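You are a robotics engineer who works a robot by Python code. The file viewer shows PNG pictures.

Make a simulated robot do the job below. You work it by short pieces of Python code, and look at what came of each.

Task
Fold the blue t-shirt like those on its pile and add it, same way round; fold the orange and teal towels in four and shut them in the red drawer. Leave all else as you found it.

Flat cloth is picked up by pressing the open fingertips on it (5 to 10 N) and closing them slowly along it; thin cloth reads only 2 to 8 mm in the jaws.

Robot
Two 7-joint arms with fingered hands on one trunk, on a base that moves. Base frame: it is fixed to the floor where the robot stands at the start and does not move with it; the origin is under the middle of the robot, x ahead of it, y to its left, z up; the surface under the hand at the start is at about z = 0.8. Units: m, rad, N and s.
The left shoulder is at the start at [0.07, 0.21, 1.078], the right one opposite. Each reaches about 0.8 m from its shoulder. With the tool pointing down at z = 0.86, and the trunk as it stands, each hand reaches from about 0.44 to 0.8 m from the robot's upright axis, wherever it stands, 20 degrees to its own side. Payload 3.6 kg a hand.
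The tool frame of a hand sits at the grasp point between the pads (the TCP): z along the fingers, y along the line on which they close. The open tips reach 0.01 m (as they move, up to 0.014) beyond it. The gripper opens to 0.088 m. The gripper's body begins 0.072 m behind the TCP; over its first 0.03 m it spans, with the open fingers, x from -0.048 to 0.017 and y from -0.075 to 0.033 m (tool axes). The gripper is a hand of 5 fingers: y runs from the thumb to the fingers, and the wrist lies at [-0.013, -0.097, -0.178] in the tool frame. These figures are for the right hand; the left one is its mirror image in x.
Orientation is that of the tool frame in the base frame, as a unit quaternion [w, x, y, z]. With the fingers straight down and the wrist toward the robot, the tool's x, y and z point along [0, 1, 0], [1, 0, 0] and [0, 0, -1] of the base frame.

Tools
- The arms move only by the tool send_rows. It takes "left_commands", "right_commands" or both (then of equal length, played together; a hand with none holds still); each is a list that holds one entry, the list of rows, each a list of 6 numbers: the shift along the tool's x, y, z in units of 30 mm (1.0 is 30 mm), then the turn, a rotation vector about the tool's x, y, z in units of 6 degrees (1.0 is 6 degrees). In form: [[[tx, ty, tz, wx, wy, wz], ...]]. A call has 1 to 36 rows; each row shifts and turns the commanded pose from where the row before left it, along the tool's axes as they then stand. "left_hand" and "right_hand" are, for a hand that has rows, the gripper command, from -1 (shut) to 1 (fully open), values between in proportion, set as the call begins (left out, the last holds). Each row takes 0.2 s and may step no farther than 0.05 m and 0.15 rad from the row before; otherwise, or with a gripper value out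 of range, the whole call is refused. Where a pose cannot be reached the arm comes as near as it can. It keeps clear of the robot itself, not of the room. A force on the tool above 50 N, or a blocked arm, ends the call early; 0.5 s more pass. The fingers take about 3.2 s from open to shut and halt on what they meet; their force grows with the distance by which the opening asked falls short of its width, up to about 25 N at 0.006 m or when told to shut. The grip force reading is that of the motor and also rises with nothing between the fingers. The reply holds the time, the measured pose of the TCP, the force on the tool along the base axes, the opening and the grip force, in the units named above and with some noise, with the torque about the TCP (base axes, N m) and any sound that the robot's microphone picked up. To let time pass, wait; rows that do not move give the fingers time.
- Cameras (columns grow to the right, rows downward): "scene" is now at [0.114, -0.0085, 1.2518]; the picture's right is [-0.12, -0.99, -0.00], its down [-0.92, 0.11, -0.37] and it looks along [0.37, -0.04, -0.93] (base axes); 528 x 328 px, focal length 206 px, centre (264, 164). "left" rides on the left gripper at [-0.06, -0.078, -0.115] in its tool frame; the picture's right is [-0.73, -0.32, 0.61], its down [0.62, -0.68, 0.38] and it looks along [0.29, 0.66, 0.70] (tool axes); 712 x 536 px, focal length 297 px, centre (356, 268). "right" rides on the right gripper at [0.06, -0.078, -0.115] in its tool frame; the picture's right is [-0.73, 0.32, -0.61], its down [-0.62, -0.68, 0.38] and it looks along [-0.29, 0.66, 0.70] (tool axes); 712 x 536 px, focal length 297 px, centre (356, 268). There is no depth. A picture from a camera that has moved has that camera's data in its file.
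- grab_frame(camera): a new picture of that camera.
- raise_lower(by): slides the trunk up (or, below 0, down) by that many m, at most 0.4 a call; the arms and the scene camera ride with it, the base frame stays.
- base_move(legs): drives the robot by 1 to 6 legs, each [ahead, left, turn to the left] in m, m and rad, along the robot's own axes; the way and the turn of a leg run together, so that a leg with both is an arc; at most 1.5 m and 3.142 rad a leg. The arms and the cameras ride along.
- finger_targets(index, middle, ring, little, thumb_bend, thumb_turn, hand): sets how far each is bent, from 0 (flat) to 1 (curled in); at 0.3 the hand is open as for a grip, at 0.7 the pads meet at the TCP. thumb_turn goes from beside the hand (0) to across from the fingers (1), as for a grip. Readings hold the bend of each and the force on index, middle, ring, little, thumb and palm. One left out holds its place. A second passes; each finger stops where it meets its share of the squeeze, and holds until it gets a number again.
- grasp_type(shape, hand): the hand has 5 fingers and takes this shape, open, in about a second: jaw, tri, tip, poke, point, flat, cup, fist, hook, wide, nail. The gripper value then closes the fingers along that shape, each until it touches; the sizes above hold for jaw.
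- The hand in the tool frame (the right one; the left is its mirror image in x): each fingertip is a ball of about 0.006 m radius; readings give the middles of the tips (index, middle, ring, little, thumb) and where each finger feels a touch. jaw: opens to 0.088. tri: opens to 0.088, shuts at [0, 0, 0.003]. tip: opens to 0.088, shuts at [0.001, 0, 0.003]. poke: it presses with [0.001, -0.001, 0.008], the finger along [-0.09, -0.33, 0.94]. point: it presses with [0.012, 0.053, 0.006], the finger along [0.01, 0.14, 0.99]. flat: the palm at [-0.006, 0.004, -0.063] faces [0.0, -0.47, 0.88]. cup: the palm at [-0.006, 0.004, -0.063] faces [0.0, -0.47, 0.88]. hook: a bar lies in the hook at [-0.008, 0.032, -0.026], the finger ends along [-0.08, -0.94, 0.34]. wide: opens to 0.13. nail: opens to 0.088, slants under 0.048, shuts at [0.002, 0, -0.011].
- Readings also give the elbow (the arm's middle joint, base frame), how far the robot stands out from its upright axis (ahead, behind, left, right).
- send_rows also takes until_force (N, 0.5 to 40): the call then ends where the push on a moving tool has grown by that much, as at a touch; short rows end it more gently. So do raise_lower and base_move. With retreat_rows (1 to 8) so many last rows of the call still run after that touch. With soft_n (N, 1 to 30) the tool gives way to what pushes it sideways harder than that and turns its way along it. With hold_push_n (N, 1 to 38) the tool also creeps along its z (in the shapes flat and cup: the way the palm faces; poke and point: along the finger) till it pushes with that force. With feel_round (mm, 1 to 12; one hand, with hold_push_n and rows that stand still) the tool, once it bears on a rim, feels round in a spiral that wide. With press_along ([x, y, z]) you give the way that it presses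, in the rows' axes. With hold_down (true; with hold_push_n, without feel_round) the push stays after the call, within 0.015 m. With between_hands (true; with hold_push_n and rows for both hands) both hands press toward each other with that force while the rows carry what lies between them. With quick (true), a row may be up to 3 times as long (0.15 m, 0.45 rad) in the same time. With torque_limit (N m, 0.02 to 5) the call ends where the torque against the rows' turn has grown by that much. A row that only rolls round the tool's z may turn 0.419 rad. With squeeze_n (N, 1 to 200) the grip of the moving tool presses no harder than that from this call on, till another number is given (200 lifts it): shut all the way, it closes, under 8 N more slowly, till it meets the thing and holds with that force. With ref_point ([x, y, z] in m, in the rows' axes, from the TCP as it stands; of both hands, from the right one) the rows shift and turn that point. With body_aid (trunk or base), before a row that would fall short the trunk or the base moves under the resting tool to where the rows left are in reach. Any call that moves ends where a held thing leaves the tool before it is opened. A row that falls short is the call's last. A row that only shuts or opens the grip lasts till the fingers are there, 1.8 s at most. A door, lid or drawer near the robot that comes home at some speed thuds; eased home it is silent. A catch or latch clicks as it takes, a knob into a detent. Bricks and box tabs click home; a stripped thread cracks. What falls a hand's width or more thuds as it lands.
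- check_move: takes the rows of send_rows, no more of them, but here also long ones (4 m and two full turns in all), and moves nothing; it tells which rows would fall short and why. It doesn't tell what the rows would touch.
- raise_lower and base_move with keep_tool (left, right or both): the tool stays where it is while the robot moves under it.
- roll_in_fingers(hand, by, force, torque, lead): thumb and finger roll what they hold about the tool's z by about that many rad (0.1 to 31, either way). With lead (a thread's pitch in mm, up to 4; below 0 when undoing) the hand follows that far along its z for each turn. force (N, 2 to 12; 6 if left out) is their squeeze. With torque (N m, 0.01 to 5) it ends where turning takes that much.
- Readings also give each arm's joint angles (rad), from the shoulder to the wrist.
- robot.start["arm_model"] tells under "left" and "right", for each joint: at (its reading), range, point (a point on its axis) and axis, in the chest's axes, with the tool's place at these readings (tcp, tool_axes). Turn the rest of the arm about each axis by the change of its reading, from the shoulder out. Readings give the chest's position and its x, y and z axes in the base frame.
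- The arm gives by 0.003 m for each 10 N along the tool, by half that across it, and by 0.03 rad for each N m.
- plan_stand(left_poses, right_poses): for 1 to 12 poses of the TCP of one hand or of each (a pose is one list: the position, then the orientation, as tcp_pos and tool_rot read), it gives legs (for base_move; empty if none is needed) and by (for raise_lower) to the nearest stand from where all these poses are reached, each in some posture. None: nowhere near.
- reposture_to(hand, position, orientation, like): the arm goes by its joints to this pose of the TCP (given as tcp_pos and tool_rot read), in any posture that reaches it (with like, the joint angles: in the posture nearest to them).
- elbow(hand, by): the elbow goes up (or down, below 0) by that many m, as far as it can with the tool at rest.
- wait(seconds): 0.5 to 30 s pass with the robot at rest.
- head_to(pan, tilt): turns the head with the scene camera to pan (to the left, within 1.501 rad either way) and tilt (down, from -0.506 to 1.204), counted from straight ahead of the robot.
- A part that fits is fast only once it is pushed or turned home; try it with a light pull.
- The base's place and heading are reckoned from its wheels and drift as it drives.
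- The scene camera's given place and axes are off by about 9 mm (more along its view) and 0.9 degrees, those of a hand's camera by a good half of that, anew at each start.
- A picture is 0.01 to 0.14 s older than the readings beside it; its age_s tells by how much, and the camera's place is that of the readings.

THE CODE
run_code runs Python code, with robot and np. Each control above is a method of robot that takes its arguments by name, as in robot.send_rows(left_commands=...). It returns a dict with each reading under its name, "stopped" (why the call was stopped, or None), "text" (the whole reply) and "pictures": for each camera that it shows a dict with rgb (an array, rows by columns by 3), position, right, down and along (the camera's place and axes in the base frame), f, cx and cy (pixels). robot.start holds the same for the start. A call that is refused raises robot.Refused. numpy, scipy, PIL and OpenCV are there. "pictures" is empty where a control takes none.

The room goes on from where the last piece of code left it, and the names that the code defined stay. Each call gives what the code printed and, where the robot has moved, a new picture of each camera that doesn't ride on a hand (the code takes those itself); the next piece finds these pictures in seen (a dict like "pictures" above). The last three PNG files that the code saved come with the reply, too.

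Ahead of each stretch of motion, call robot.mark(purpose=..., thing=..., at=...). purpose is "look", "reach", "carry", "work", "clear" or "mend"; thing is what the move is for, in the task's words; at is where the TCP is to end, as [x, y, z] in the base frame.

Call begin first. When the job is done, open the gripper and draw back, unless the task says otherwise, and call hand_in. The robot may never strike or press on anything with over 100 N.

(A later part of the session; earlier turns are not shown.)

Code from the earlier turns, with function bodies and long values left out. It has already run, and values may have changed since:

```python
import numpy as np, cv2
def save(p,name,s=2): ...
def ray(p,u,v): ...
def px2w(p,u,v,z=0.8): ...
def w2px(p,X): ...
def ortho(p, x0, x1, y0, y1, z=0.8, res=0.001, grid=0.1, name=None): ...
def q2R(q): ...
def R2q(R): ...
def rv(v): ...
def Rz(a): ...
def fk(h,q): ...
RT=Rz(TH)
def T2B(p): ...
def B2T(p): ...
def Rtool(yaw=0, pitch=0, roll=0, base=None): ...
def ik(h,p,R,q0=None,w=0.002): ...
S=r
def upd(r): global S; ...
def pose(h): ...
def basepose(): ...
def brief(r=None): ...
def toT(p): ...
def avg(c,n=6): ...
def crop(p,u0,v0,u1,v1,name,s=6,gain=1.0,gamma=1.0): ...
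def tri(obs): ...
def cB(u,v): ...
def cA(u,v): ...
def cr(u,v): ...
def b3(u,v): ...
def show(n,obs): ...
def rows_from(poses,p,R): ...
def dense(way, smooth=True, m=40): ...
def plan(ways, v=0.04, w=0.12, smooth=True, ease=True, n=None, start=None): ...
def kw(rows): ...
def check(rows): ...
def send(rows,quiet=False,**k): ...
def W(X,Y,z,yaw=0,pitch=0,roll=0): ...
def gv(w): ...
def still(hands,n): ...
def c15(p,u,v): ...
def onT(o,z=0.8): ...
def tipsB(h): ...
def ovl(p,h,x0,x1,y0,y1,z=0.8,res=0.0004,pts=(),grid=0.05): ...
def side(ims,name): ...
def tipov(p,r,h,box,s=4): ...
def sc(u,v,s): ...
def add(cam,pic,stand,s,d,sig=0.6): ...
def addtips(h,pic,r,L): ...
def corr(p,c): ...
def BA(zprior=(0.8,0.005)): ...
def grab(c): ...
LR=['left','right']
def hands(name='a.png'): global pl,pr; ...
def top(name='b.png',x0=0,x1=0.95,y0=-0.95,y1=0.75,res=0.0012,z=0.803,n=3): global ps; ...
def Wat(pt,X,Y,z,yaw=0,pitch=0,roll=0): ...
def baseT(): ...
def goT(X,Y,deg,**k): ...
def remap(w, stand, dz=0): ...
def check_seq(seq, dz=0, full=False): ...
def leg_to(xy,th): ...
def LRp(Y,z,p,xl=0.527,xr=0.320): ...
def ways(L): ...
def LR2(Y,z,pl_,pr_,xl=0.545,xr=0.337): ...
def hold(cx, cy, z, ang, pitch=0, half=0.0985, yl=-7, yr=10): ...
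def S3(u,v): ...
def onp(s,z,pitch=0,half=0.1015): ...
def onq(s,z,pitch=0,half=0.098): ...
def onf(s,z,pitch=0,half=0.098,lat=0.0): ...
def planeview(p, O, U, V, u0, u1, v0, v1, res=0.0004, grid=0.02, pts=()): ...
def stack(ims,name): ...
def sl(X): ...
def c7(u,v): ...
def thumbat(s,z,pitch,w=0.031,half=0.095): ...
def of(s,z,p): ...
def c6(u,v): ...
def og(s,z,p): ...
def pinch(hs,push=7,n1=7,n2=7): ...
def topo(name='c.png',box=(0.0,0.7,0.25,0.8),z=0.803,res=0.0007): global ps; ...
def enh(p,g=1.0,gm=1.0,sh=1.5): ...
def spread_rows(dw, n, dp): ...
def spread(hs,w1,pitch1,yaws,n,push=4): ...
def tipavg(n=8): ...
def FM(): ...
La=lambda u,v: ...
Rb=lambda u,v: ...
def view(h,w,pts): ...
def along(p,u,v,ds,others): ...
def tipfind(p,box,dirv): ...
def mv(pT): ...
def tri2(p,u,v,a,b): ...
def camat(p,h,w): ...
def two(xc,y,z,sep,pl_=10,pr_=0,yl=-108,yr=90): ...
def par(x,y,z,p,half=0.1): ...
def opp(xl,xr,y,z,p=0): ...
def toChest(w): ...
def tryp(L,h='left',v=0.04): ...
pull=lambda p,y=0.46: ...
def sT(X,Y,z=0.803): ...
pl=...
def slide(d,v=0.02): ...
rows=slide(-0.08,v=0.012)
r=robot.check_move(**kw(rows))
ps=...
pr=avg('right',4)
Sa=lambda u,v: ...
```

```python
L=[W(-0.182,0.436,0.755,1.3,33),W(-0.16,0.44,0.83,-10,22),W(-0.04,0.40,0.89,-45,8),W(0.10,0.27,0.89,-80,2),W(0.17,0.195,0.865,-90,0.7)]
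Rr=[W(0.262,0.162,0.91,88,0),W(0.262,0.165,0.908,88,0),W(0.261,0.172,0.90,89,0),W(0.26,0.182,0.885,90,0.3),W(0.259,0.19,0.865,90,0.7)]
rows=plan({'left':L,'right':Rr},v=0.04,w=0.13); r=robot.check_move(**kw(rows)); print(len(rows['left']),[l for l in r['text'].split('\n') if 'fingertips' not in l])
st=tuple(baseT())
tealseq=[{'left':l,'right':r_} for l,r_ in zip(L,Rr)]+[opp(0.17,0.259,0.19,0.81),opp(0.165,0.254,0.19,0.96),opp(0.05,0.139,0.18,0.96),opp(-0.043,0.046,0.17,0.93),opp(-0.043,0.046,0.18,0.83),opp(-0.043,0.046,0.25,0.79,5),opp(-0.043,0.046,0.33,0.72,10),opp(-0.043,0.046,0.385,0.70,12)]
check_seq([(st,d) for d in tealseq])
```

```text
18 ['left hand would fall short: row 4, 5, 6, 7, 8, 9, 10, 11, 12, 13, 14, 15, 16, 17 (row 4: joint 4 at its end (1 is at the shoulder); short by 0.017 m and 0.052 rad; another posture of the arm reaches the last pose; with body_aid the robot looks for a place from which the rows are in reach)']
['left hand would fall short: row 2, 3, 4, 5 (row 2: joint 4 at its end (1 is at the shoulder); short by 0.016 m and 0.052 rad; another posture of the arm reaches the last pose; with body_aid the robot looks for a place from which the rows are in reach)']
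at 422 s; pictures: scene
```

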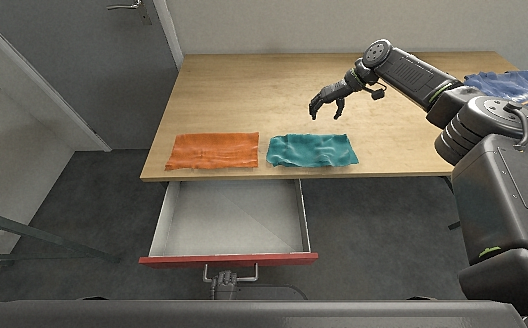

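```python
print(B2T(S['left_elbow']))
for L in [[W(-0.18,0.436,0.755,1.3,35),W(-0.165,0.44,0.803,0,35),W(-0.08,0.44,0.82,-12,30),W(0.03,0.40,0.865,-45,15),W(0.12,0.28,0.885,-80,3),W(0.17,0.195,0.865,-90,0.7)],
          [W(-0.18,0.436,0.755,1.3,35),W(-0.165,0.44,0.803,0,35),W(-0.08,0.44,0.82,0,32),W(0.04,0.42,0.865,-35,20),W(0.13,0.29,0.885,-75,5),W(0.17,0.195,0.865,-90,0.7)]]:
    Rr=[W(0.262,0.161,0.91,88,0),W(0.262,0.162,0.909,88,0),W(0.262,0.165,0.907,88,0),W(0.261,0.172,0.90,89,0),W(0.26,0.182,0.885,90,0.3),W(0.259,0.19,0.865,90,0.7)]
    rows=plan({'left':L,'right':Rr},v=0.04,w=0.13); r=robot.check_move(**kw(rows)); print(len(rows['left']),[l for l in r['text'].split('\n') if 'fingertips' not in l])
    tealseq=[{'left':l,'right':r_} for l,r_ in zip(L,Rr)]+[opp(0.17,0.259,0.19,0.81),opp(0.165,0.254,0.19,0.96),opp(0.05,0.139,0.18,0.96),opp(-0.043,0.046,0.17,0.93),opp(-0.043,0.046,0.18,0.83),opp(-0.043,0.046,0.25,0.79,5),opp(-0.043,0.046,0.33,0.72,10),opp(-0.043,0.046,0.385,0.70,12)]
    check_seq([(st,d) for d in tealseq])
```

```text
[-0.43756801  0.69930983  0.92      ]
19 ['left hand would fall short: row 7, 8, 9, 10, 11, 12 (row 7: joint 4 at its end (1 is at the shoulder); short by 0.024 m and 0.122 rad; another posture of the arm reaches the last pose; with body_aid the robot looks for a place from which the rows are in reach)']
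['left hand would fall short: row 4, 5 (row 4: joint 4 at its end (1 is at the shoulder); short by 0.113 m and 0.576 rad; another posture of the arm reaches the last pose; with body_aid the robot looks for a place from which the rows are in reach)']
19 ['left hand would fall short: row 8, 9 (row 8: joint 4 at its end (1 is at the shoulder); short by 0.029 m and 0.122 rad; another posture of the arm reaches the last pose; with body_aid the robot looks for a place from which the rows are in reach)']
['left hand would fall short: row 4 (row 4: joint 4 at its end (1 is at the shoulder); short by 0.078 m and 0.384 rad; another posture of the arm reaches the last pose; with body_aid the robot looks for a place from which the rows are in reach)']
at 422 s; pictures: scene
```

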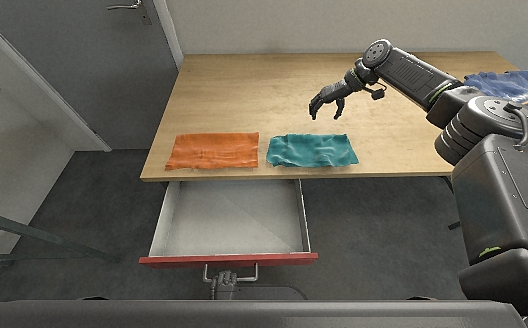

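```python
for L in [[W(-0.18,0.436,0.755,1.3,35),W(-0.165,0.43,0.803,0,35),W(-0.07,0.38,0.815,0,30),W(0.05,0.31,0.855,-25,15),W(0.13,0.24,0.885,-65,5),W(0.17,0.195,0.865,-90,0.7)],
          [W(-0.18,0.436,0.755,1.3,35),W(-0.165,0.43,0.803,0,35),W(-0.06,0.39,0.81,-5,28),W(0.05,0.33,0.85,-30,12),W(0.13,0.24,0.88,-70,3),W(0.17,0.195,0.865,-90,0.7)]]:
    rows=plan({'left':L,'right':Rr},v=0.04,w=0.13); r=robot.check_move(**kw(rows)); print(len(rows['left']),[l for l in r['text'].split('\n') if 'fingertips' not in l])
    tealseq=[{'left':l,'right':r_} for l,r_ in zip(L,Rr)]+[opp(0.17,0.259,0.19,0.81),opp(0.165,0.254,0.19,0.96),opp(0.05,0.139,0.18,0.96),opp(-0.043,0.046,0.17,0.93),opp(-0.043,0.046,0.18,0.83),opp(-0.043,0.046,0.25,0.79,5),opp(-0.043,0.046,0.33,0.72,10),opp(-0.043,0.046,0.385,0.70,12)]
    check_seq([(st,d) for d in tealseq])
```

```text
19 ['every row is in reach']
['every row is in reach']
19 ['every row is in reach']
['every row is in reach']
at 422 s; pictures: scene
```

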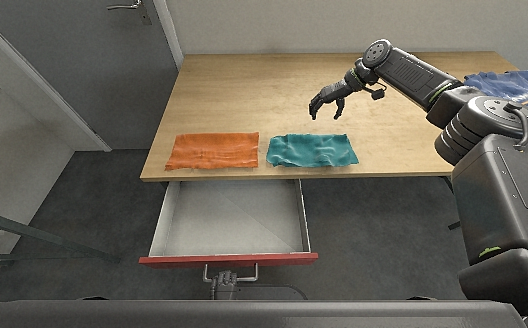

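```python
robot.mark(purpose='clear',thing='red drawer',at=[float(x) for x in W(-0.165,0.43,0.807)[0]])
send(still(['left'],1),left_hand=gv(0.036))
L=[W(-0.182,0.436,0.755,1.3,35),W(-0.167,0.43,0.806,0,35),W(-0.07,0.375,0.822,0,30),W(0.05,0.305,0.858,-25,15),W(0.13,0.24,0.885,-65,5),W(0.17,0.195,0.865,-90,0.7)]
rows=plan({'left':L,'right':Rr},v=0.04,w=0.13); r=robot.check_move(**kw(rows)); print(len(rows['left']),[l for l in r['text'].split('\n') if 'fingertips' not in l])
if 'every row' in r['text']:
    send({h:rows[h][:7] for h in rows},quiet=True)
    if not S['stopped']:
        robot.mark(purpose='reach',thing='teal towel',at=[float(x) for x in W(0.17,0.19,0.812)[0]])
        send({h:rows[h][7:] for h in rows},left_hand=gv(0.056))
    hands('h.png'); topo('t.png',(0.05,0.4,-0.02,0.45),0.803,0.0006)
    side([ovl(enh(pl,1.2,0.8,0.8),'left',0.1,0.33,0.0,0.38,z=0.808,res=0.0005),ovl(enh(pr,1.2,0.8,0.8),'right',0.1,0.33,0.0,0.38,z=0.808,res=0.0005)],'o.png')
```

```text
t 425.1 stopped None base [-0.3036, 0.41, -0.17] chest z 1.1586
  left T [-0.1685  0.4355  0.71  ] F [1.1, 1.0, -1.6] w 0.0351 g 0.1 ff [0.0, 0.0, 0.0, 0.0, 0.0, 0.0] q [-0.583, 0.52, -1.068, 1.953, -1.66, -1.164, 1.765]
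  right T [0.2608 0.1595 0.9102] F [-0.4, -0.6, 1.4] w 0.055 g 0.0 ff [0.0, 0.0, 0.1, 0.0, 0.0, 0.1] q [1.442, 0.545, -1.555, 0.806, 2.169, -1.299, -1.391]
["left joints allow a turn about the tool's z of: [4.014, -0.349]"]
20 ['every row is in reach']
t 432.1 stopped None base [-0.3035, 0.41, -0.17] chest z 1.158
  left T [0.1633 0.2026 0.8778] F [-0.5, 0.7, -1.1] w 0.0542 g 0.1 ff [0.0, 0.0, 0.1, 0.0, 0.0, 0.1] q [1.089, -0.037, -1.108, 1.089, 1.307, -1.154, -0.656]
  right T [0.2591 0.1907 0.8649] F [0.0, -0.4, 0.3] w 0.055 g 0.1 ff [0.0, 0.0, 0.1, 0.0, 0.0, 0.1] q [1.363, 0.476, -1.55, 0.778, 2.154, -1.236, -1.443]
["left joints allow a turn about the tool's z of: [0.524, -2.094]", "right joints allow a turn about the tool's z of: [0.873, -0.175]"]
at 432 s; pictures: scene, h.png, t.png, o.png
```

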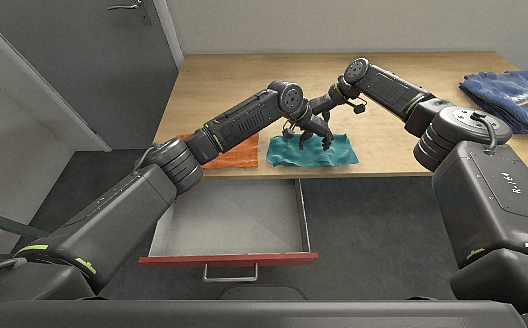

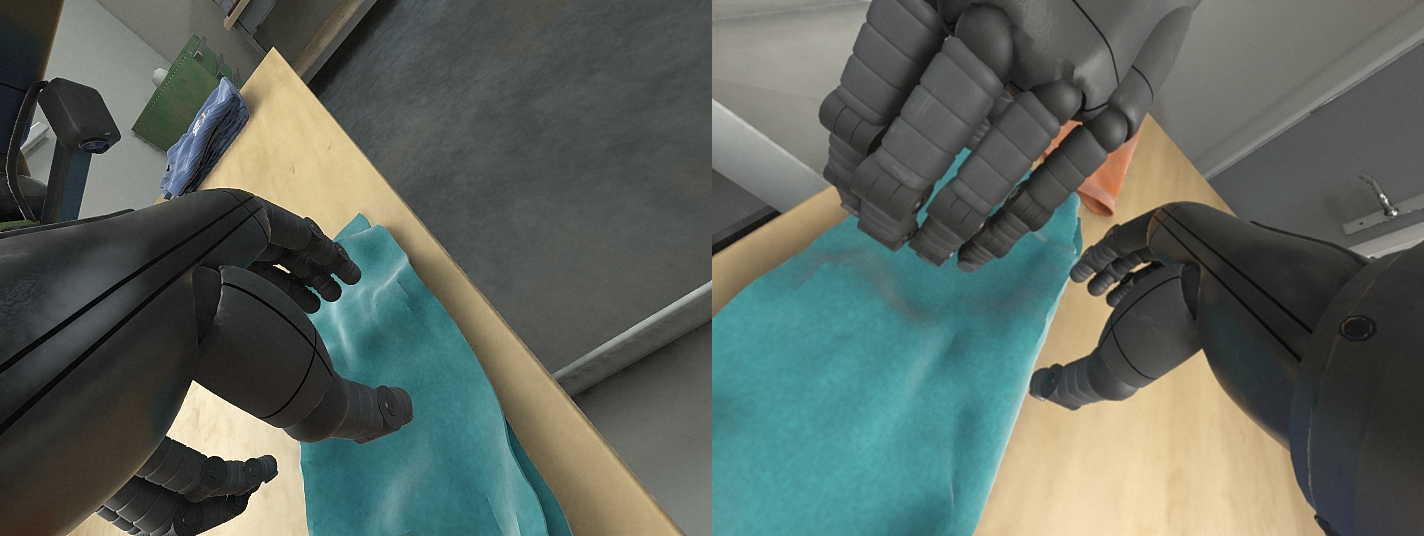

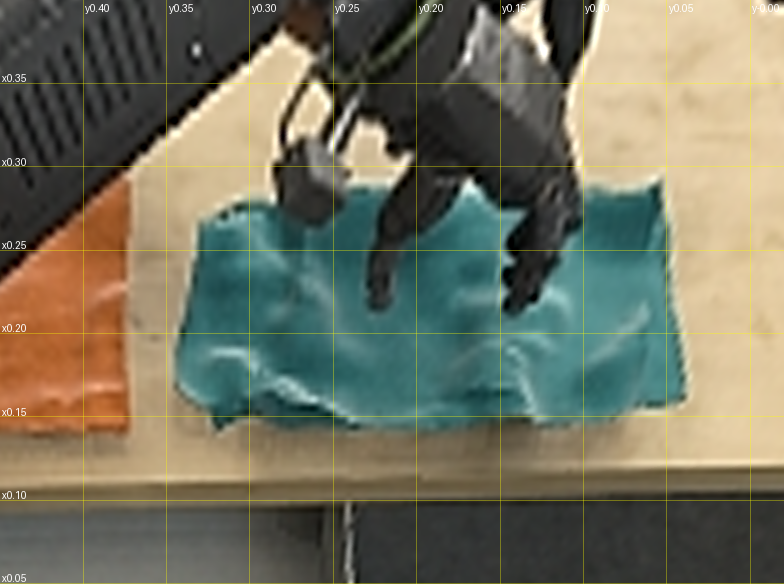

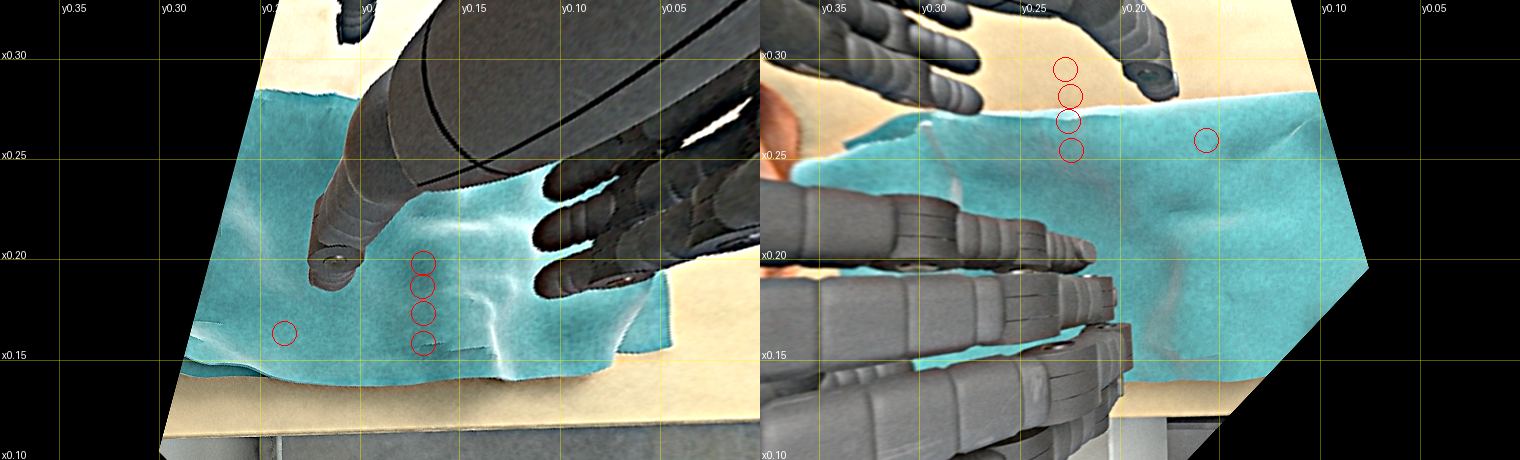

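```python
def yprT(h):
    R=RT.T@pose(h)[1]; y=R[:,1]; return np.round([np.degrees(np.arctan2(y[1],y[0])),np.degrees(np.arcsin(y[2])),np.degrees(np.arcsin(R[2,0]))],1)
print(yprT('left'),yprT('right'))
w={'left':[W(0.165,0.195,0.85,-90,0.7),W(0.165,0.194,0.818,-90,0.7)],'right':[W(0.255,0.192,0.845,90,0.7),W(0.253,0.192,0.818,90,0.7)]}
rows=plan(w,v=0.022,w=0.1); r=robot.check_move(**kw(rows)); print(len(rows['left']),[l for l in r['text'].split('\n') if 'fingertips' not in l])
if 'every row' in r['text']:
    send(rows); print(yprT('left'),yprT('right'))
    robot.mark(purpose='work',thing='teal towel',at=[float(x) for x in W(0.165,0.194,0.811)[0]])
    send(still(LR,8),hold_push_n=9); FM(); tipavg(1)
    hands('h.png')
```

```text
[-89.2   2.    0.5] [90.2  0.5 -0.1]
4 ['every row is in reach']
t 433.4 stopped None base [-0.3035, 0.41, -0.17] chest z 1.1585
  left T [0.1652 0.1942 0.8178] F [0.7, 0.4, -1.1] w 0.0542 g 0.1 ff [0.1, 0.0, 0.0, 0.1, 0.0, 0.1] q [1.124, -0.098, -1.326, 0.873, 1.497, -0.988, -0.792]
  right T [0.2526 0.1919 0.8183] F [0.2, 0.7, 1.3] w 0.055 g 0.2 ff [0.1, 0.0, 0.0, 0.0, 0.1, 0.0] q [1.278, 0.445, -1.545, 0.717, 2.161, -1.187, -1.517]
["left joints allow a turn about the tool's z of: [0.349, -1.92]", "right joints allow a turn about the tool's z of: [0.698, -0.175]"]
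[-90.1   0.5   0. ] [89.9  1.  -0. ]
t 435.7 stopped None base [-0.3035, 0.41, -0.17] chest z 1.1586
  left T [0.1652 0.1948 0.8117] F [0.8, 0.4, 8.8] w 0.0441 g 4.2 ff [0.0, 0.0, 0.1, 0.0, 0.0, 0.0] q [1.115, -0.113, -1.321, 0.834, 1.497, -0.983, -0.819]
  right T [0.2525 0.1928 0.8108] F [-0.4, 0.0, 7.6] w 0.0554 g 0.2 ff [0.0, 0.0, 0.1, 0.1, 0.0, 0.0] q [1.264, 0.419, -1.538, 0.665, 2.157, -1.192, -1.543]
["left joints allow a turn about the tool's z of: [0.175, -1.92]", "right joints allow a turn about the tool's z of: [0.698, 0.0]"]
left F [0.53 0.52 6.73] M [ 0.007  0.082 -0.03 ]
right F [-0.32  0.01  3.59] M [-0.164 -0.048 -0.04 ]
left [[0.16, 0.1647, 0.805], [0.1733, 0.1639, 0.805], [0.1881, 0.1664, 0.807], [0.1996, 0.1642, 0.818], [0.1652, 0.2183, 0.805]] 0.0
right [[0.2481, 0.2261, 0.804], [0.2612, 0.2263, 0.805], [0.2755, 0.2256, 0.808], [0.2883, 0.2278, 0.818], [0.2524, 0.1579, 0.805]] 0.0
at 436 s; pictures: scene, h.png
```

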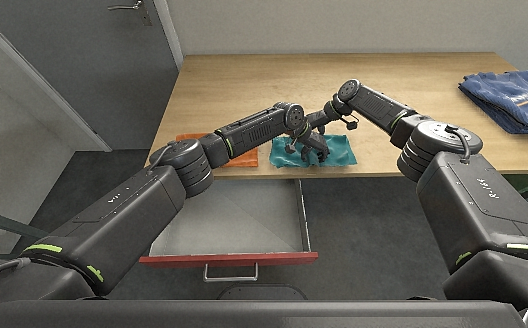

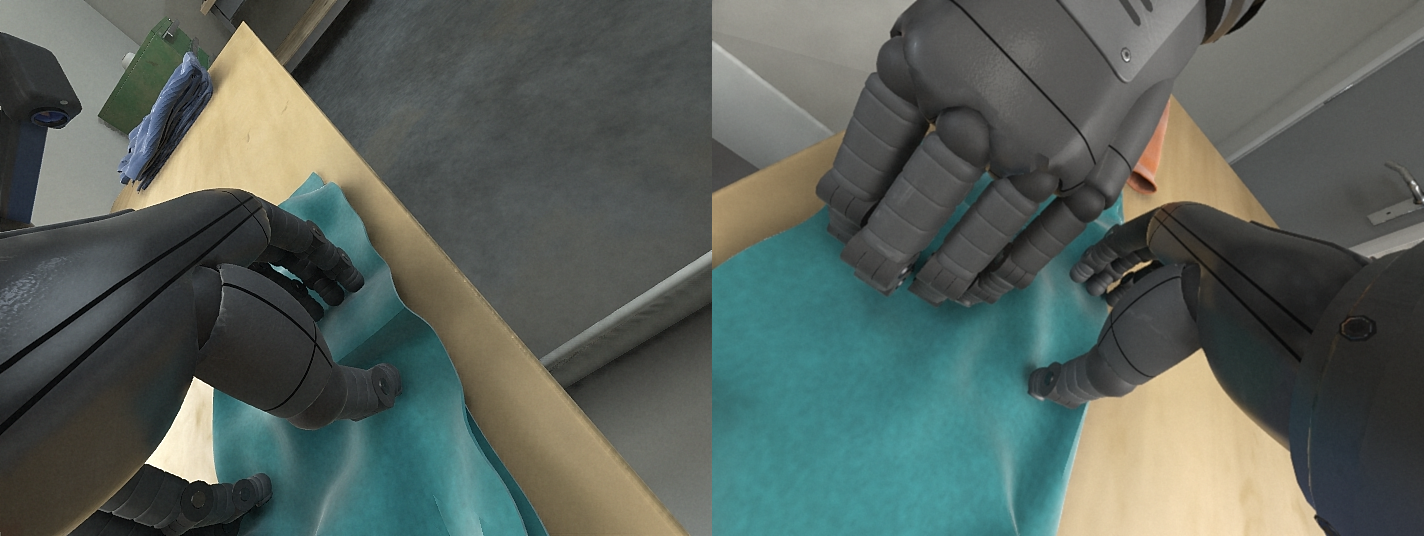

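```python
send(still(LR,10),hold_push_n=9,left_hand=-1,right_hand=-1)
topo('t.png',(0.05,0.4,-0.02,0.45),0.803,0.0006)
rows=plan(ways([opp(0.163,0.251,0.193,0.845)]),v=0.015)
robot.mark(purpose='carry',thing='teal towel',at=[float(x) for x in W(-0.043,0.385,0.70)[0]])
send(rows); hands('h.png')
```

```text
t 439.2 stopped None base [-0.3036, 0.41, -0.17] chest z 1.1585
  left T [0.1643 0.1935 0.8113] F [1.5, -0.4, 8.8] w 0.0094 g 24.7 ff [0.0, 0.0, 0.0, 0.1, 0.0, 0.0] q [1.108, -0.115, -1.316, 0.831, 1.501, -0.979, -0.829]
  right T [0.2511 0.1935 0.8112] F [-2.3, 0.7, 9.4] w 0.0062 g 24.8 ff [0.0, 0.0, 0.1, 0.1, 0.1, 0.0] q [1.26, 0.419, -1.531, 0.667, 2.159, -1.194, -1.546]
["left joints allow a turn about the tool's z of: [0.175, -1.92]", "right joints allow a turn about the tool's z of: [0.698, 0.0]"]
t 440.8 stopped None base [-0.3035, 0.41, -0.17] chest z 1.1584
  left T [0.1647 0.1933 0.8398] F [3.7, -1.0, -2.2] w 0.0066 g 25.3 ff [0.0, 0.0, 0.0, 0.1, 0.0, 0.1] q [1.22, -0.073, -1.445, 0.922, 1.62, -0.956, -0.735]
  right T [0.2523 0.1916 0.8401] F [-3.8, 1.6, 0.4] w 0.0023 g 24.8 ff [0.0, 0.0, 0.0, 0.0, 0.0, 0.0] q [1.319, 0.475, -1.548, 0.789, 2.131, -1.201, -1.449]
["left joints allow a turn about the tool's z of: [0.349, -1.92]", "right joints allow a turn about the tool's z of: [0.873, -0.175]"]
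at 441 s; pictures: scene, t.png, h.png
```

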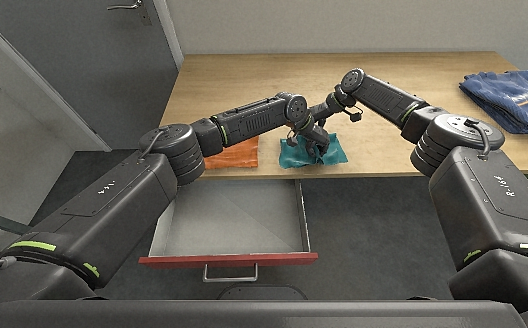

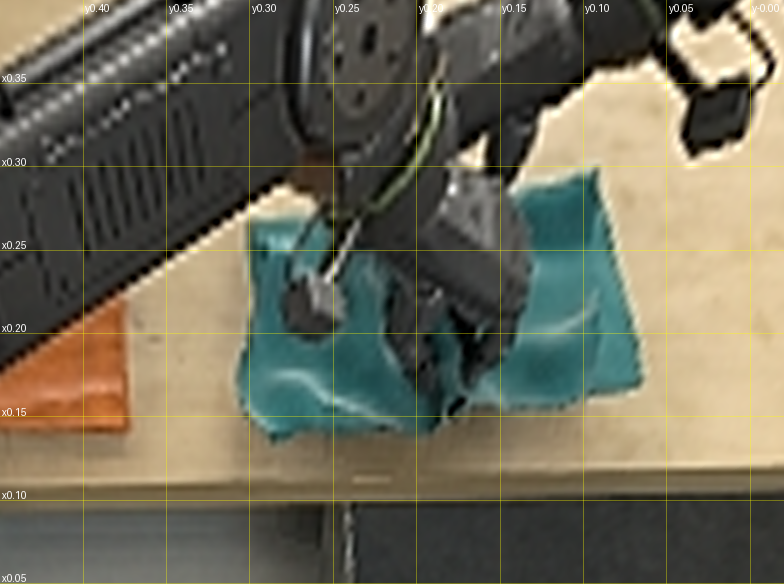

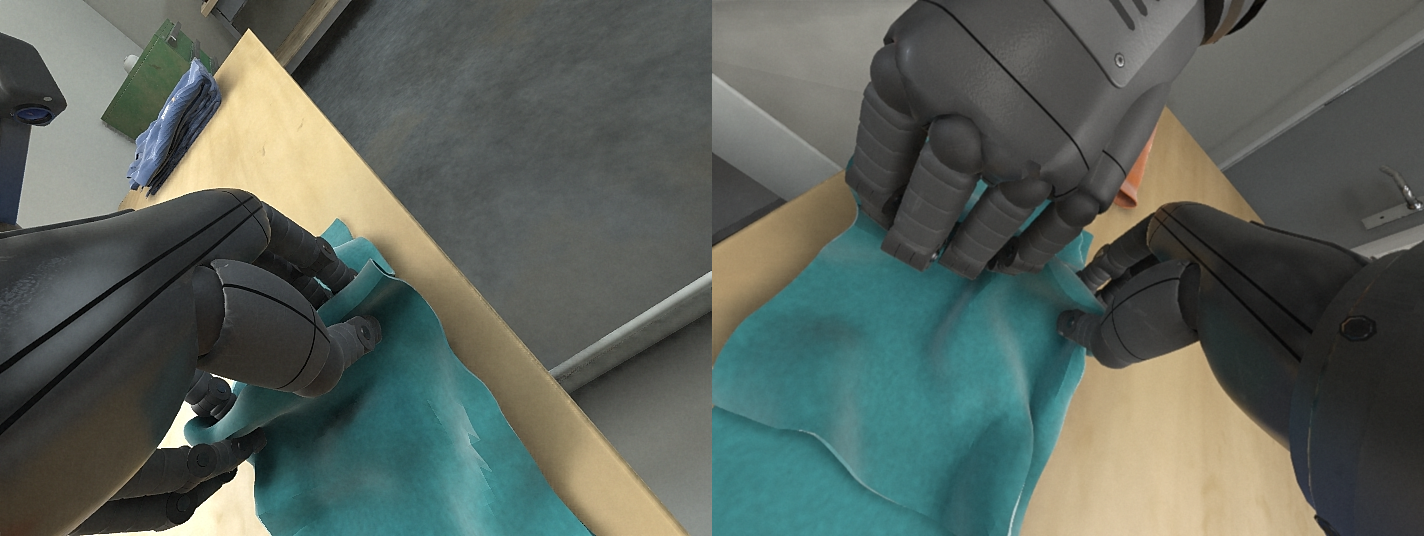

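```python
sp=0.0855
def op2(x,y,z,p=0): return opp(x,x+sp,y,z,p)
seq=[op2(0.16,0.192,0.90),op2(0.125,0.188,0.945),op2(0.03,0.175,0.945),op2(-0.04,0.16,0.89)]
rows=plan(ways(seq),v=0.028); r=robot.check_move(**kw(rows)); print(len(rows['left']),[l for l in r['text'].split('\n') if 'fingertips' not in l])
if 'every row' in r['text']:
    send(rows); hands('h.png'); ps=avg('scene',3); crop(enh(ps,sh=0.8),240,130,400,280,'a.png',s=6,gain=1.5,gamma=0.8)
```

```text
13 ['every row is in reach']
t 444.1 stopped None base [-0.3035, 0.41, -0.17] chest z 1.1585
  left T [-0.0408  0.1595  0.8892] F [2.9, -1.0, 0.2] w 0.0059 g 25.0 ff [0.0, 0.0, 0.0, 0.0, 0.0, 0.1] q [1.354, 0.023, -1.67, 1.805, 1.155, -0.897, 0.297]
  right T [0.0447 0.161  0.8897] F [-3.3, 0.5, 0.9] w 0.0023 g 24.6 ff [0.0, 0.0, 0.1, 0.1, 0.0, 0.0] q [1.368, 1.199, -1.628, 2.018, 1.911, -0.939, -0.951]
["left joints allow a turn about the tool's z of: [1.222, -1.396]", "right joints allow a turn about the tool's z of: [1.222, -2.618]"]
at 445 s; pictures: scene, h.png, a.png
```

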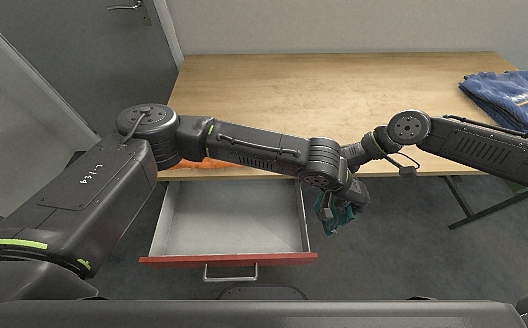

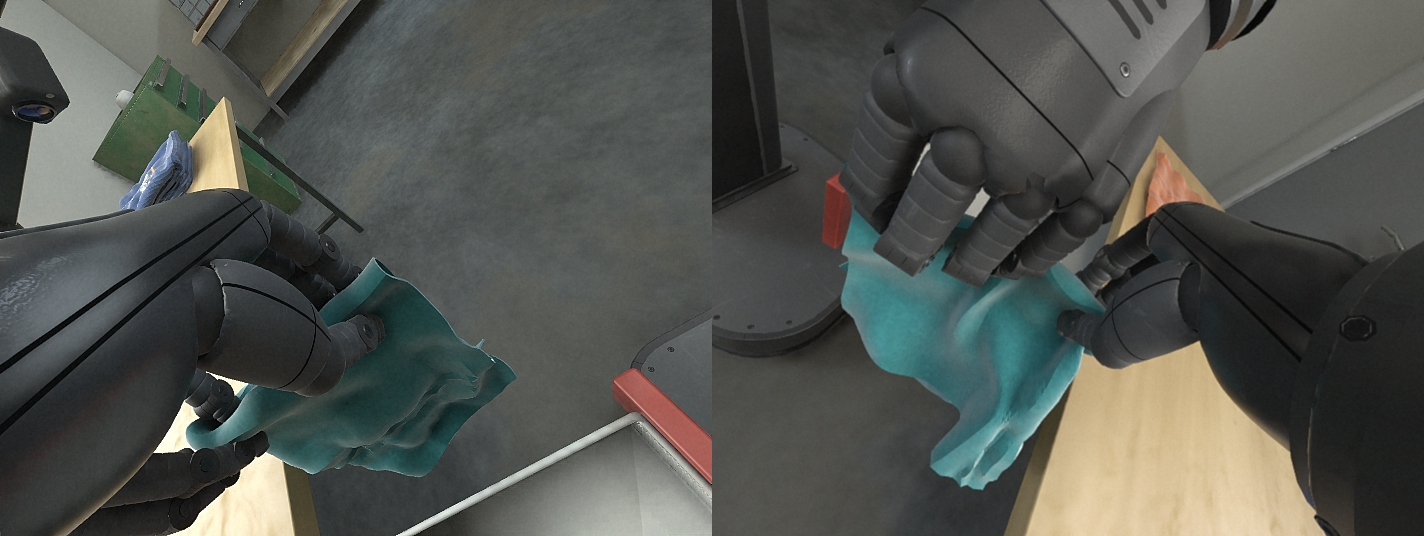

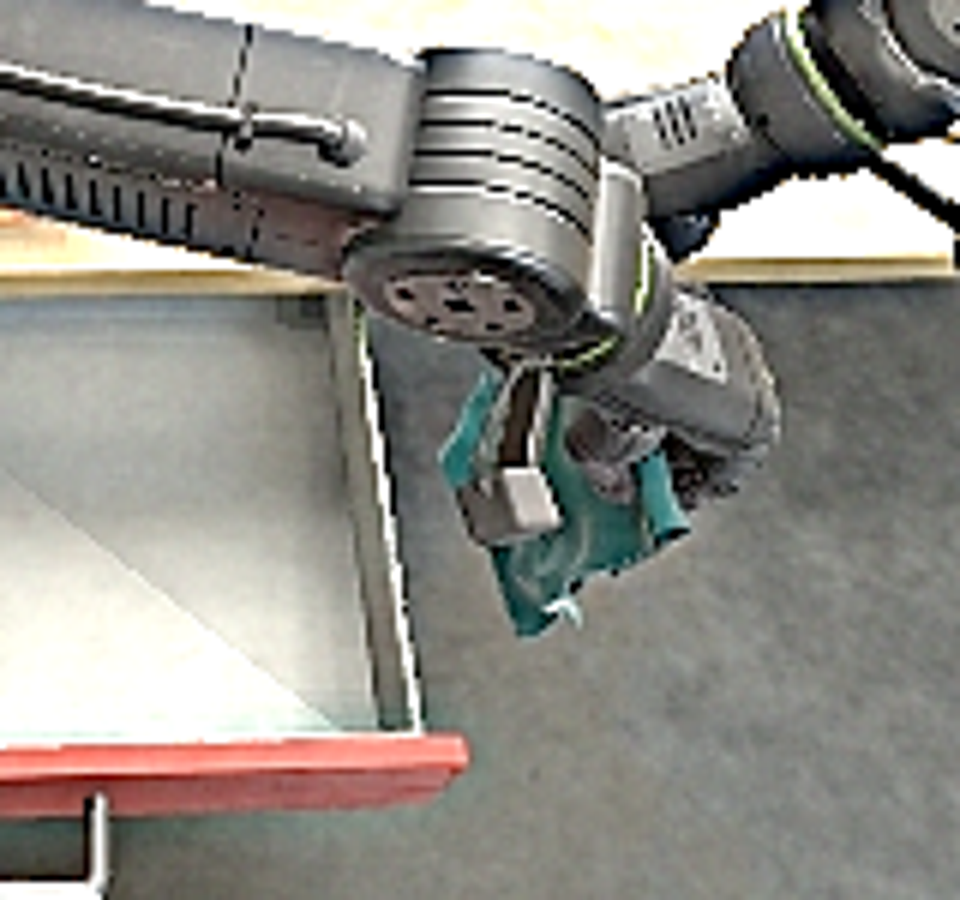

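```python
sp=0.085
seq=[op2(-0.043,0.17,0.83),op2(-0.043,0.235,0.795,4),op2(-0.042,0.30,0.755,8),op2(-0.042,0.345,0.722,12),op2(-0.042,0.39,0.708,15)]
rows=plan(ways(seq),v=0.02); r=robot.check_move(**kw(rows)); print(len(rows['left']),[l for l in r['text'].split('\n') if 'fingertips' not in l])
if 'every row' in r['text']:
    send(rows); hands('h.png'); topo('t.png',(-0.17,0.2,0.18,0.72),0.69,0.0006)
```

```text
17 ['every row is in reach']
t 448.6 stopped None base [-0.3035, 0.41, -0.17] chest z 1.1585
  left T [-0.0415  0.3922  0.7083] F [2.0, -0.4, 0.2] w 0.0059 g 24.6 ff [0.1, 0.1, 0.0, 0.0, 0.0, 0.0] q [1.274, 0.644, -2.306, 1.873, 1.065, 0.063, -0.148]
  right T [0.0437 0.3911 0.7089] F [-3.5, 0.0, 0.3] w 0.0023 g 25.1 ff [0.1, 0.1, 0.0, 0.0, 0.0, 0.0] q [1.171, 0.286, -1.88, 1.536, 1.258, -0.782, -0.227]
["left joints allow a turn about the tool's z of: [1.222, 0.0]", "right joints allow a turn about the tool's z of: [1.222, -1.222]"]
at 449 s; pictures: scene, h.png, t.png
```

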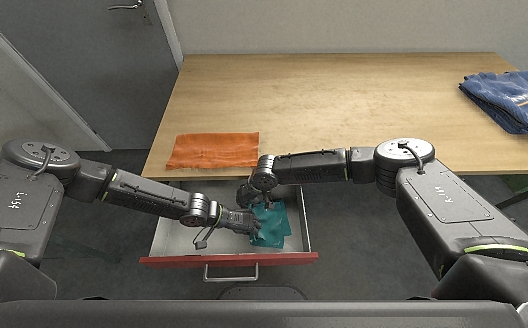

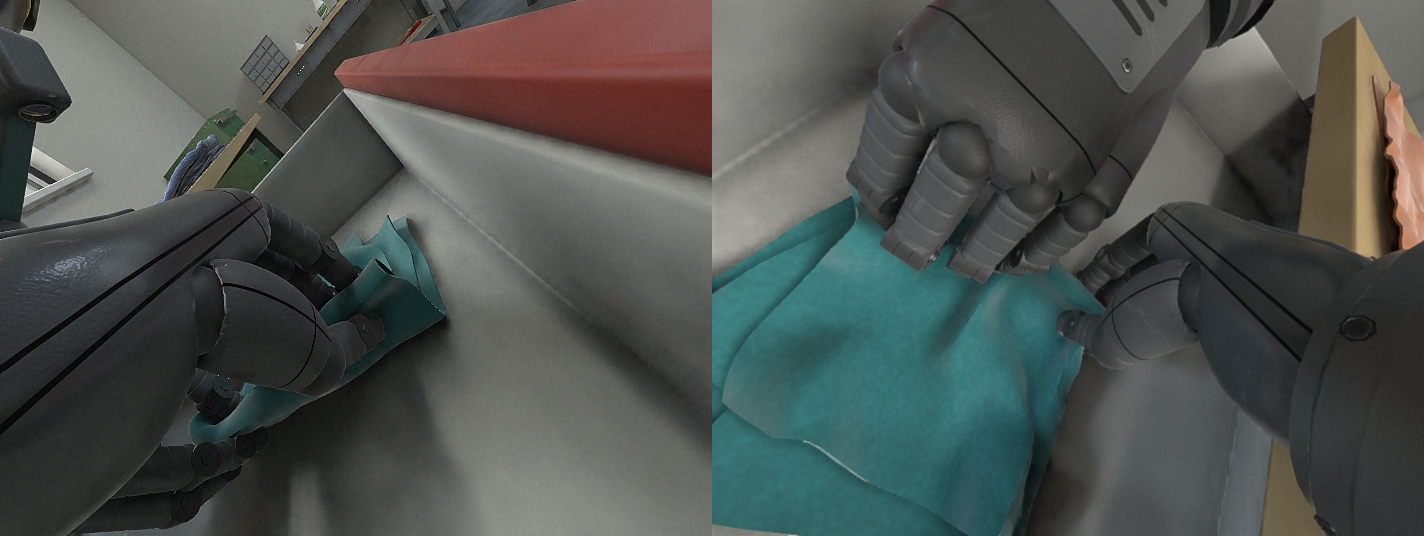

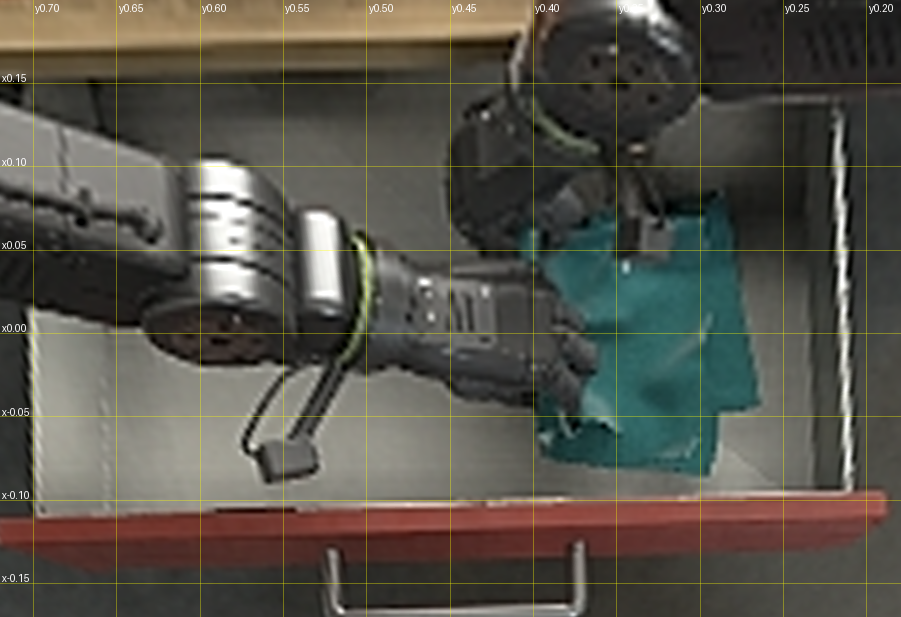

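```python
robot.mark(purpose='clear',thing='teal towel',at=[float(x) for x in W(-0.042,0.40,0.80)[0]])
rows=plan(ways([op2(-0.042,0.395,0.709,15)]),n=6,ease=False)
send(rows,left_hand=gv(0.045),right_hand=gv(0.045))
hands('h.png'); topo('t.png',(-0.17,0.2,0.18,0.72),0.69,0.0006)
```

```text
t 451.1 stopped None base [-0.3035, 0.41, -0.17] chest z 1.1585
  left T [-0.0419  0.3932  0.7084] F [1.0, -0.2, -0.9] w 0.0456 g 0.1 ff [0.0, 0.1, 0.1, 0.0, 0.1, 0.0] q [1.269, 0.653, -2.304, 1.873, 1.065, 0.073, -0.148]
  right T [0.0446 0.3934 0.7082] F [-1.2, -0.2, 0.5] w 0.0441 g 0.1 ff [0.0, 0.1, 0.0, 0.0, 0.1, 0.0] q [1.171, 0.274, -1.878, 1.524, 1.258, -0.791, -0.225]
["left joints allow a turn about the tool's z of: [1.222, 0.0]", "right joints allow a turn about the tool's z of: [1.222, -1.222]"]
at 451 s; pictures: scene, h.png, t.png
```

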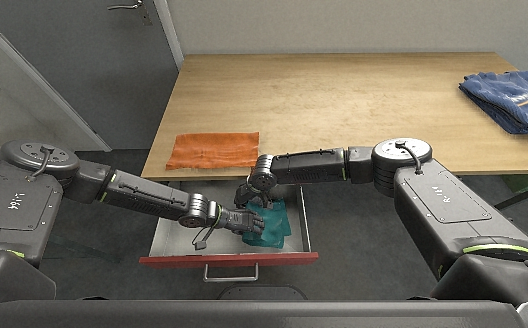

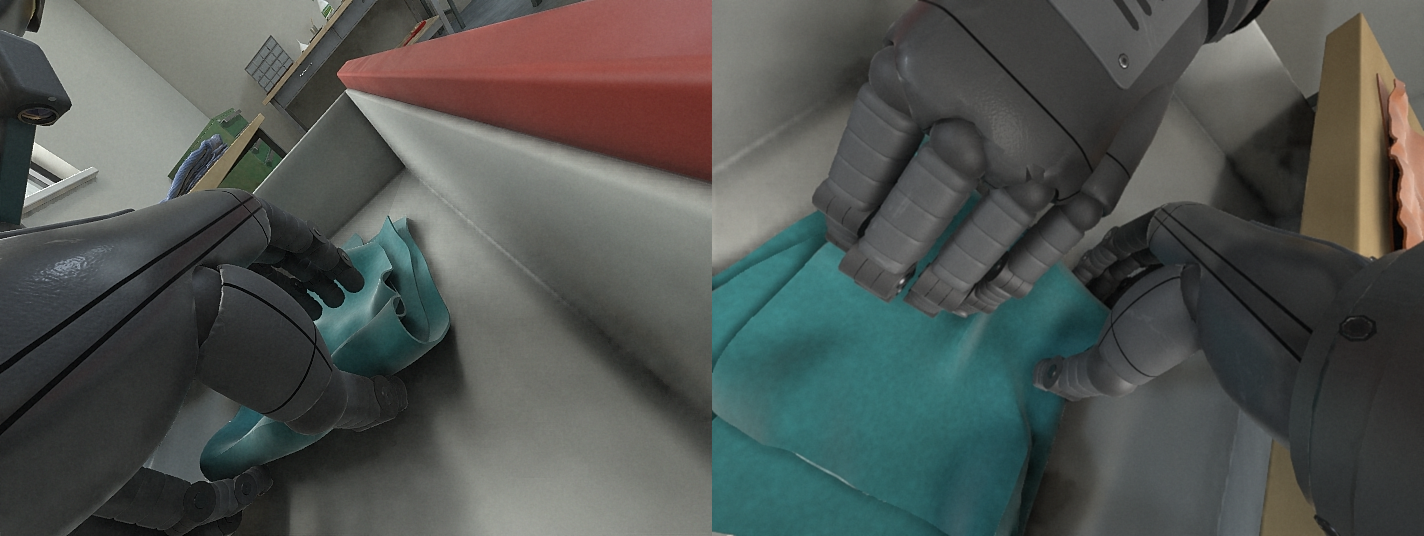

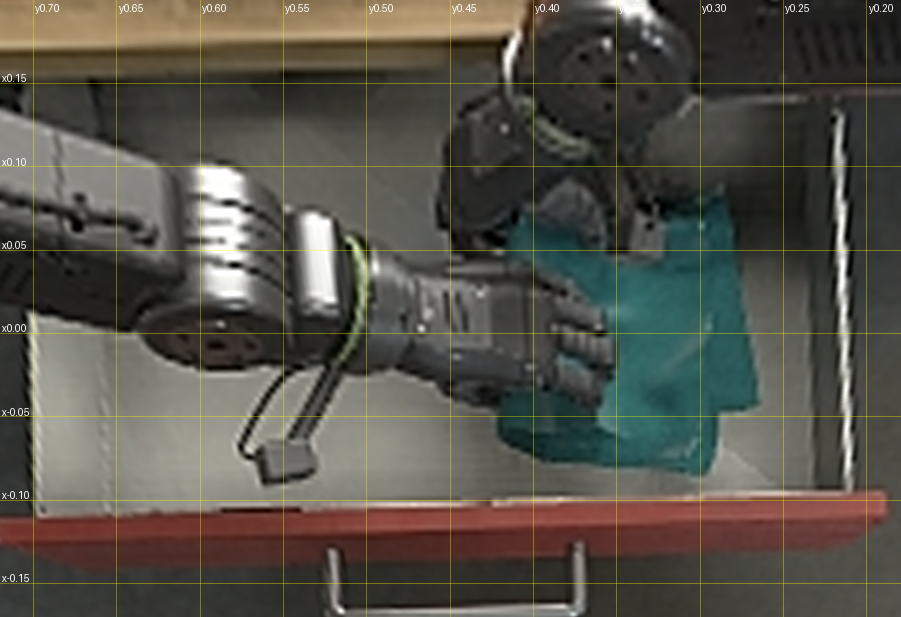

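```python
L=[W(-0.042,0.40,0.76,-90,10),W(-0.03,0.50,0.83,-90,5),W(0.06,0.60,0.89,-90,2)]
Rr=[W(0.043,0.398,0.76,90,-10),W(0.04,0.39,0.83,90,-5),W(0.07,0.40,0.89,90,0)]
rows=plan({'left':L,'right':Rr},v=0.035,w=0.13); r=robot.check_move(**kw(rows)); print(len(rows['left']),[l for l in r['text'].split('\n') if 'fingertips' not in l])
if 'every row' in r['text']:
    send(rows,left_hand=gv(0.056),right_hand=gv(0.056)); hands('h.png'); topo('t.png',(-0.17,0.2,0.18,0.72),0.69,0.0006)
    ovl(enh(pl,1.5,0.8,0.8),None,-0.13,0.15,0.21,0.50,z=0.69,res=0.0004).save('o.png')
```

```text
11 ['every row is in reach']
t 453.9 stopped None base [-0.3036, 0.41, -0.17] chest z 1.1586
  left T [0.0602 0.5991 0.8894] F [1.4, 0.6, -0.9] w 0.0566 g 0.0 ff [0.0, 0.1, 0.0, 0.0, 0.0, 0.1] q [1.651, 1.223, -1.97, 1.88, 2.18, -0.92, -1.246]
  right T [0.0693 0.4004 0.8905] F [-1.8, 0.0, 0.4] w 0.0566 g 0.0 ff [0.1, 0.0, 0.1, 0.0, 0.0, 0.0] q [1.389, 0.499, -1.637, 1.824, 1.56, -0.836, -0.305]
["left joints allow a turn about the tool's z of: [1.571, -3.316]", "right joints allow a turn about the tool's z of: [2.967, -1.571]"]
at 454 s; pictures: scene, h.png, t.png, o.png
```

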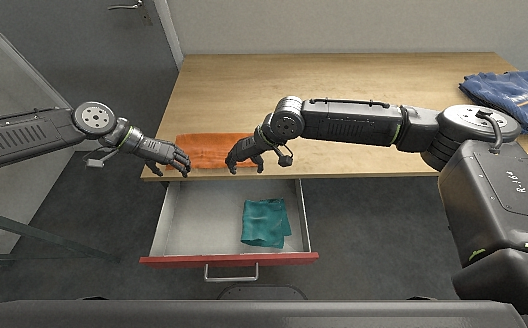

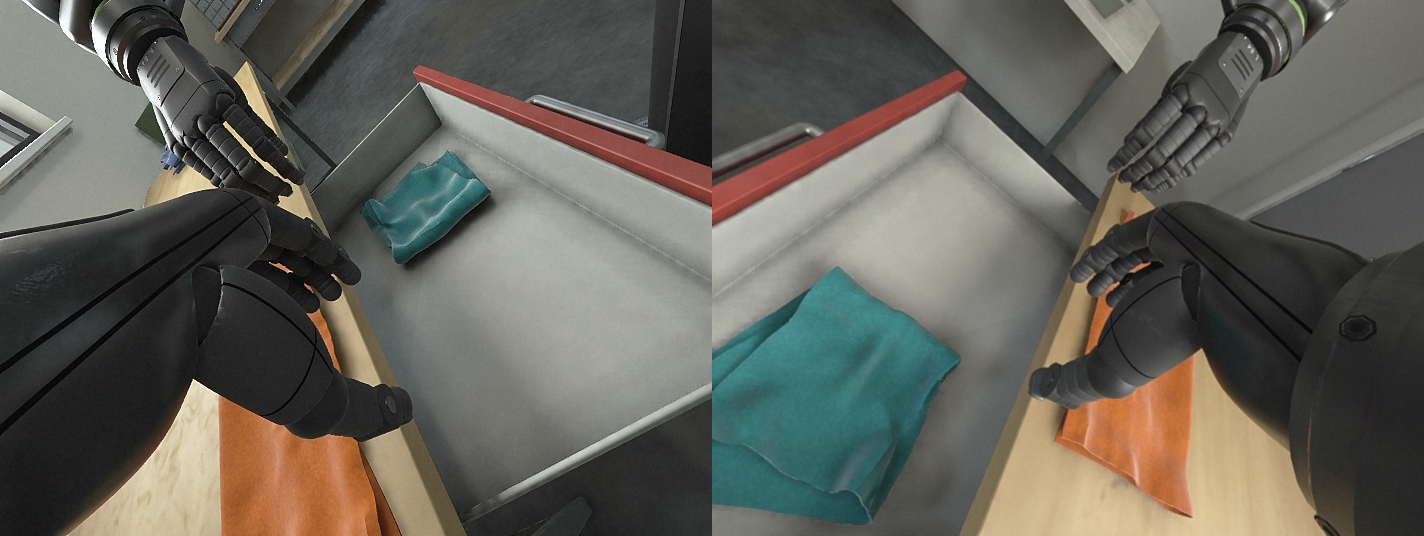

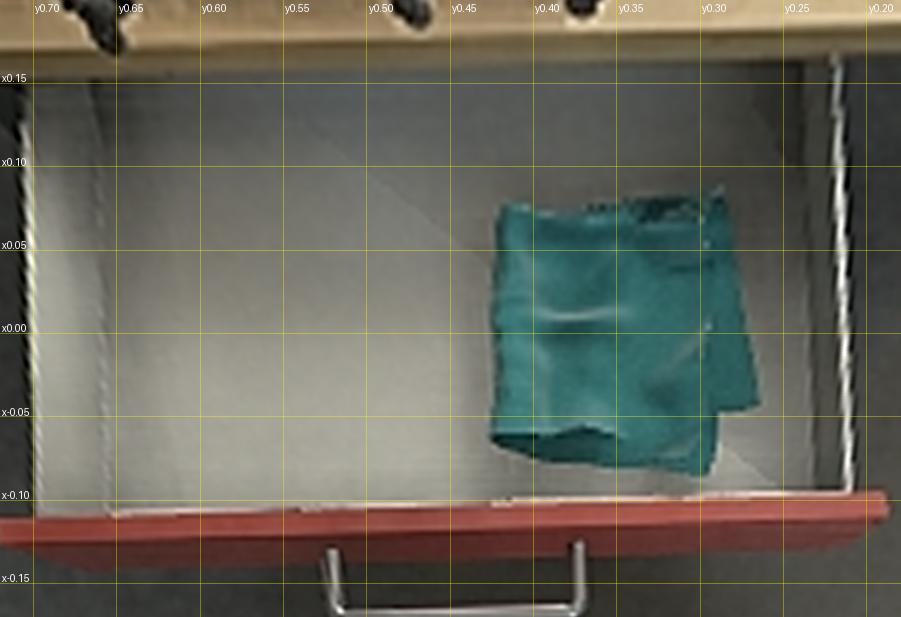

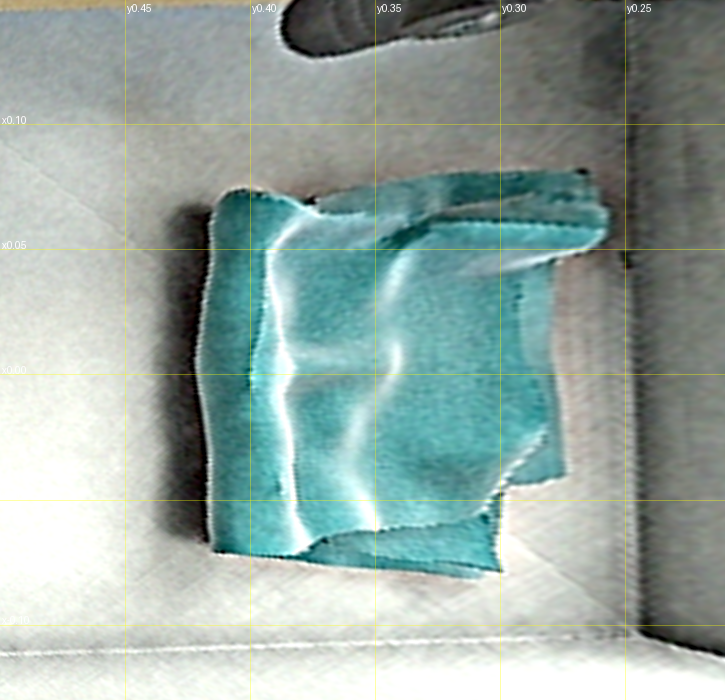

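```python
L=[W(0.18,0.60,0.885,-89,1),W(0.258,0.57,0.875,-88,0.7),W(0.265,0.523,0.86,-87.6,0.7)]
Rr=[W(0.11,0.42,0.885,91,0),W(0.15,0.47,0.875,92,0.5),W(0.161,0.523,0.86,92.4,0.7)]
rows=plan({'left':L,'right':Rr},v=0.035,w=0.13); r=robot.check_move(**kw(rows)); print(len(rows['left']),[l for l in r['text'].split('\n') if 'fingertips' not in l])
def op3(x,y,z,p=0,sp=0.103): return {'left':W(x+sp,y,z,-90,-p),'right':W(x,y,z,90,p)}
oseq=[{'left':l,'right':r_} for l,r_ in zip(L,Rr)]+[op3(0.161,0.523,0.81),op3(0.155,0.53,0.90),op3(0.10,0.56,0.96),op3(0.0,0.65,0.96),op3(-0.055,0.73,0.9),op3(-0.055,0.73,0.83),op3(-0.055,0.66,0.795,4),op3(-0.055,0.60,0.755,8),op3(-0.055,0.555,0.722,10),op3(-0.055,0.505,0.708,12)]
check_seq([(st,d) for d in oseq])
```

```text
9 ['every row is in reach']
['right hand would fall short: row 8, 9, 10 (row 8: joint 2 at its end (1 is at the shoulder); short by 0.06 m and 0.0 rad; another posture of the arm reaches the last pose; with body_aid the robot looks for a place from which the rows are in reach)']
at 454 s; pictures: scene
```

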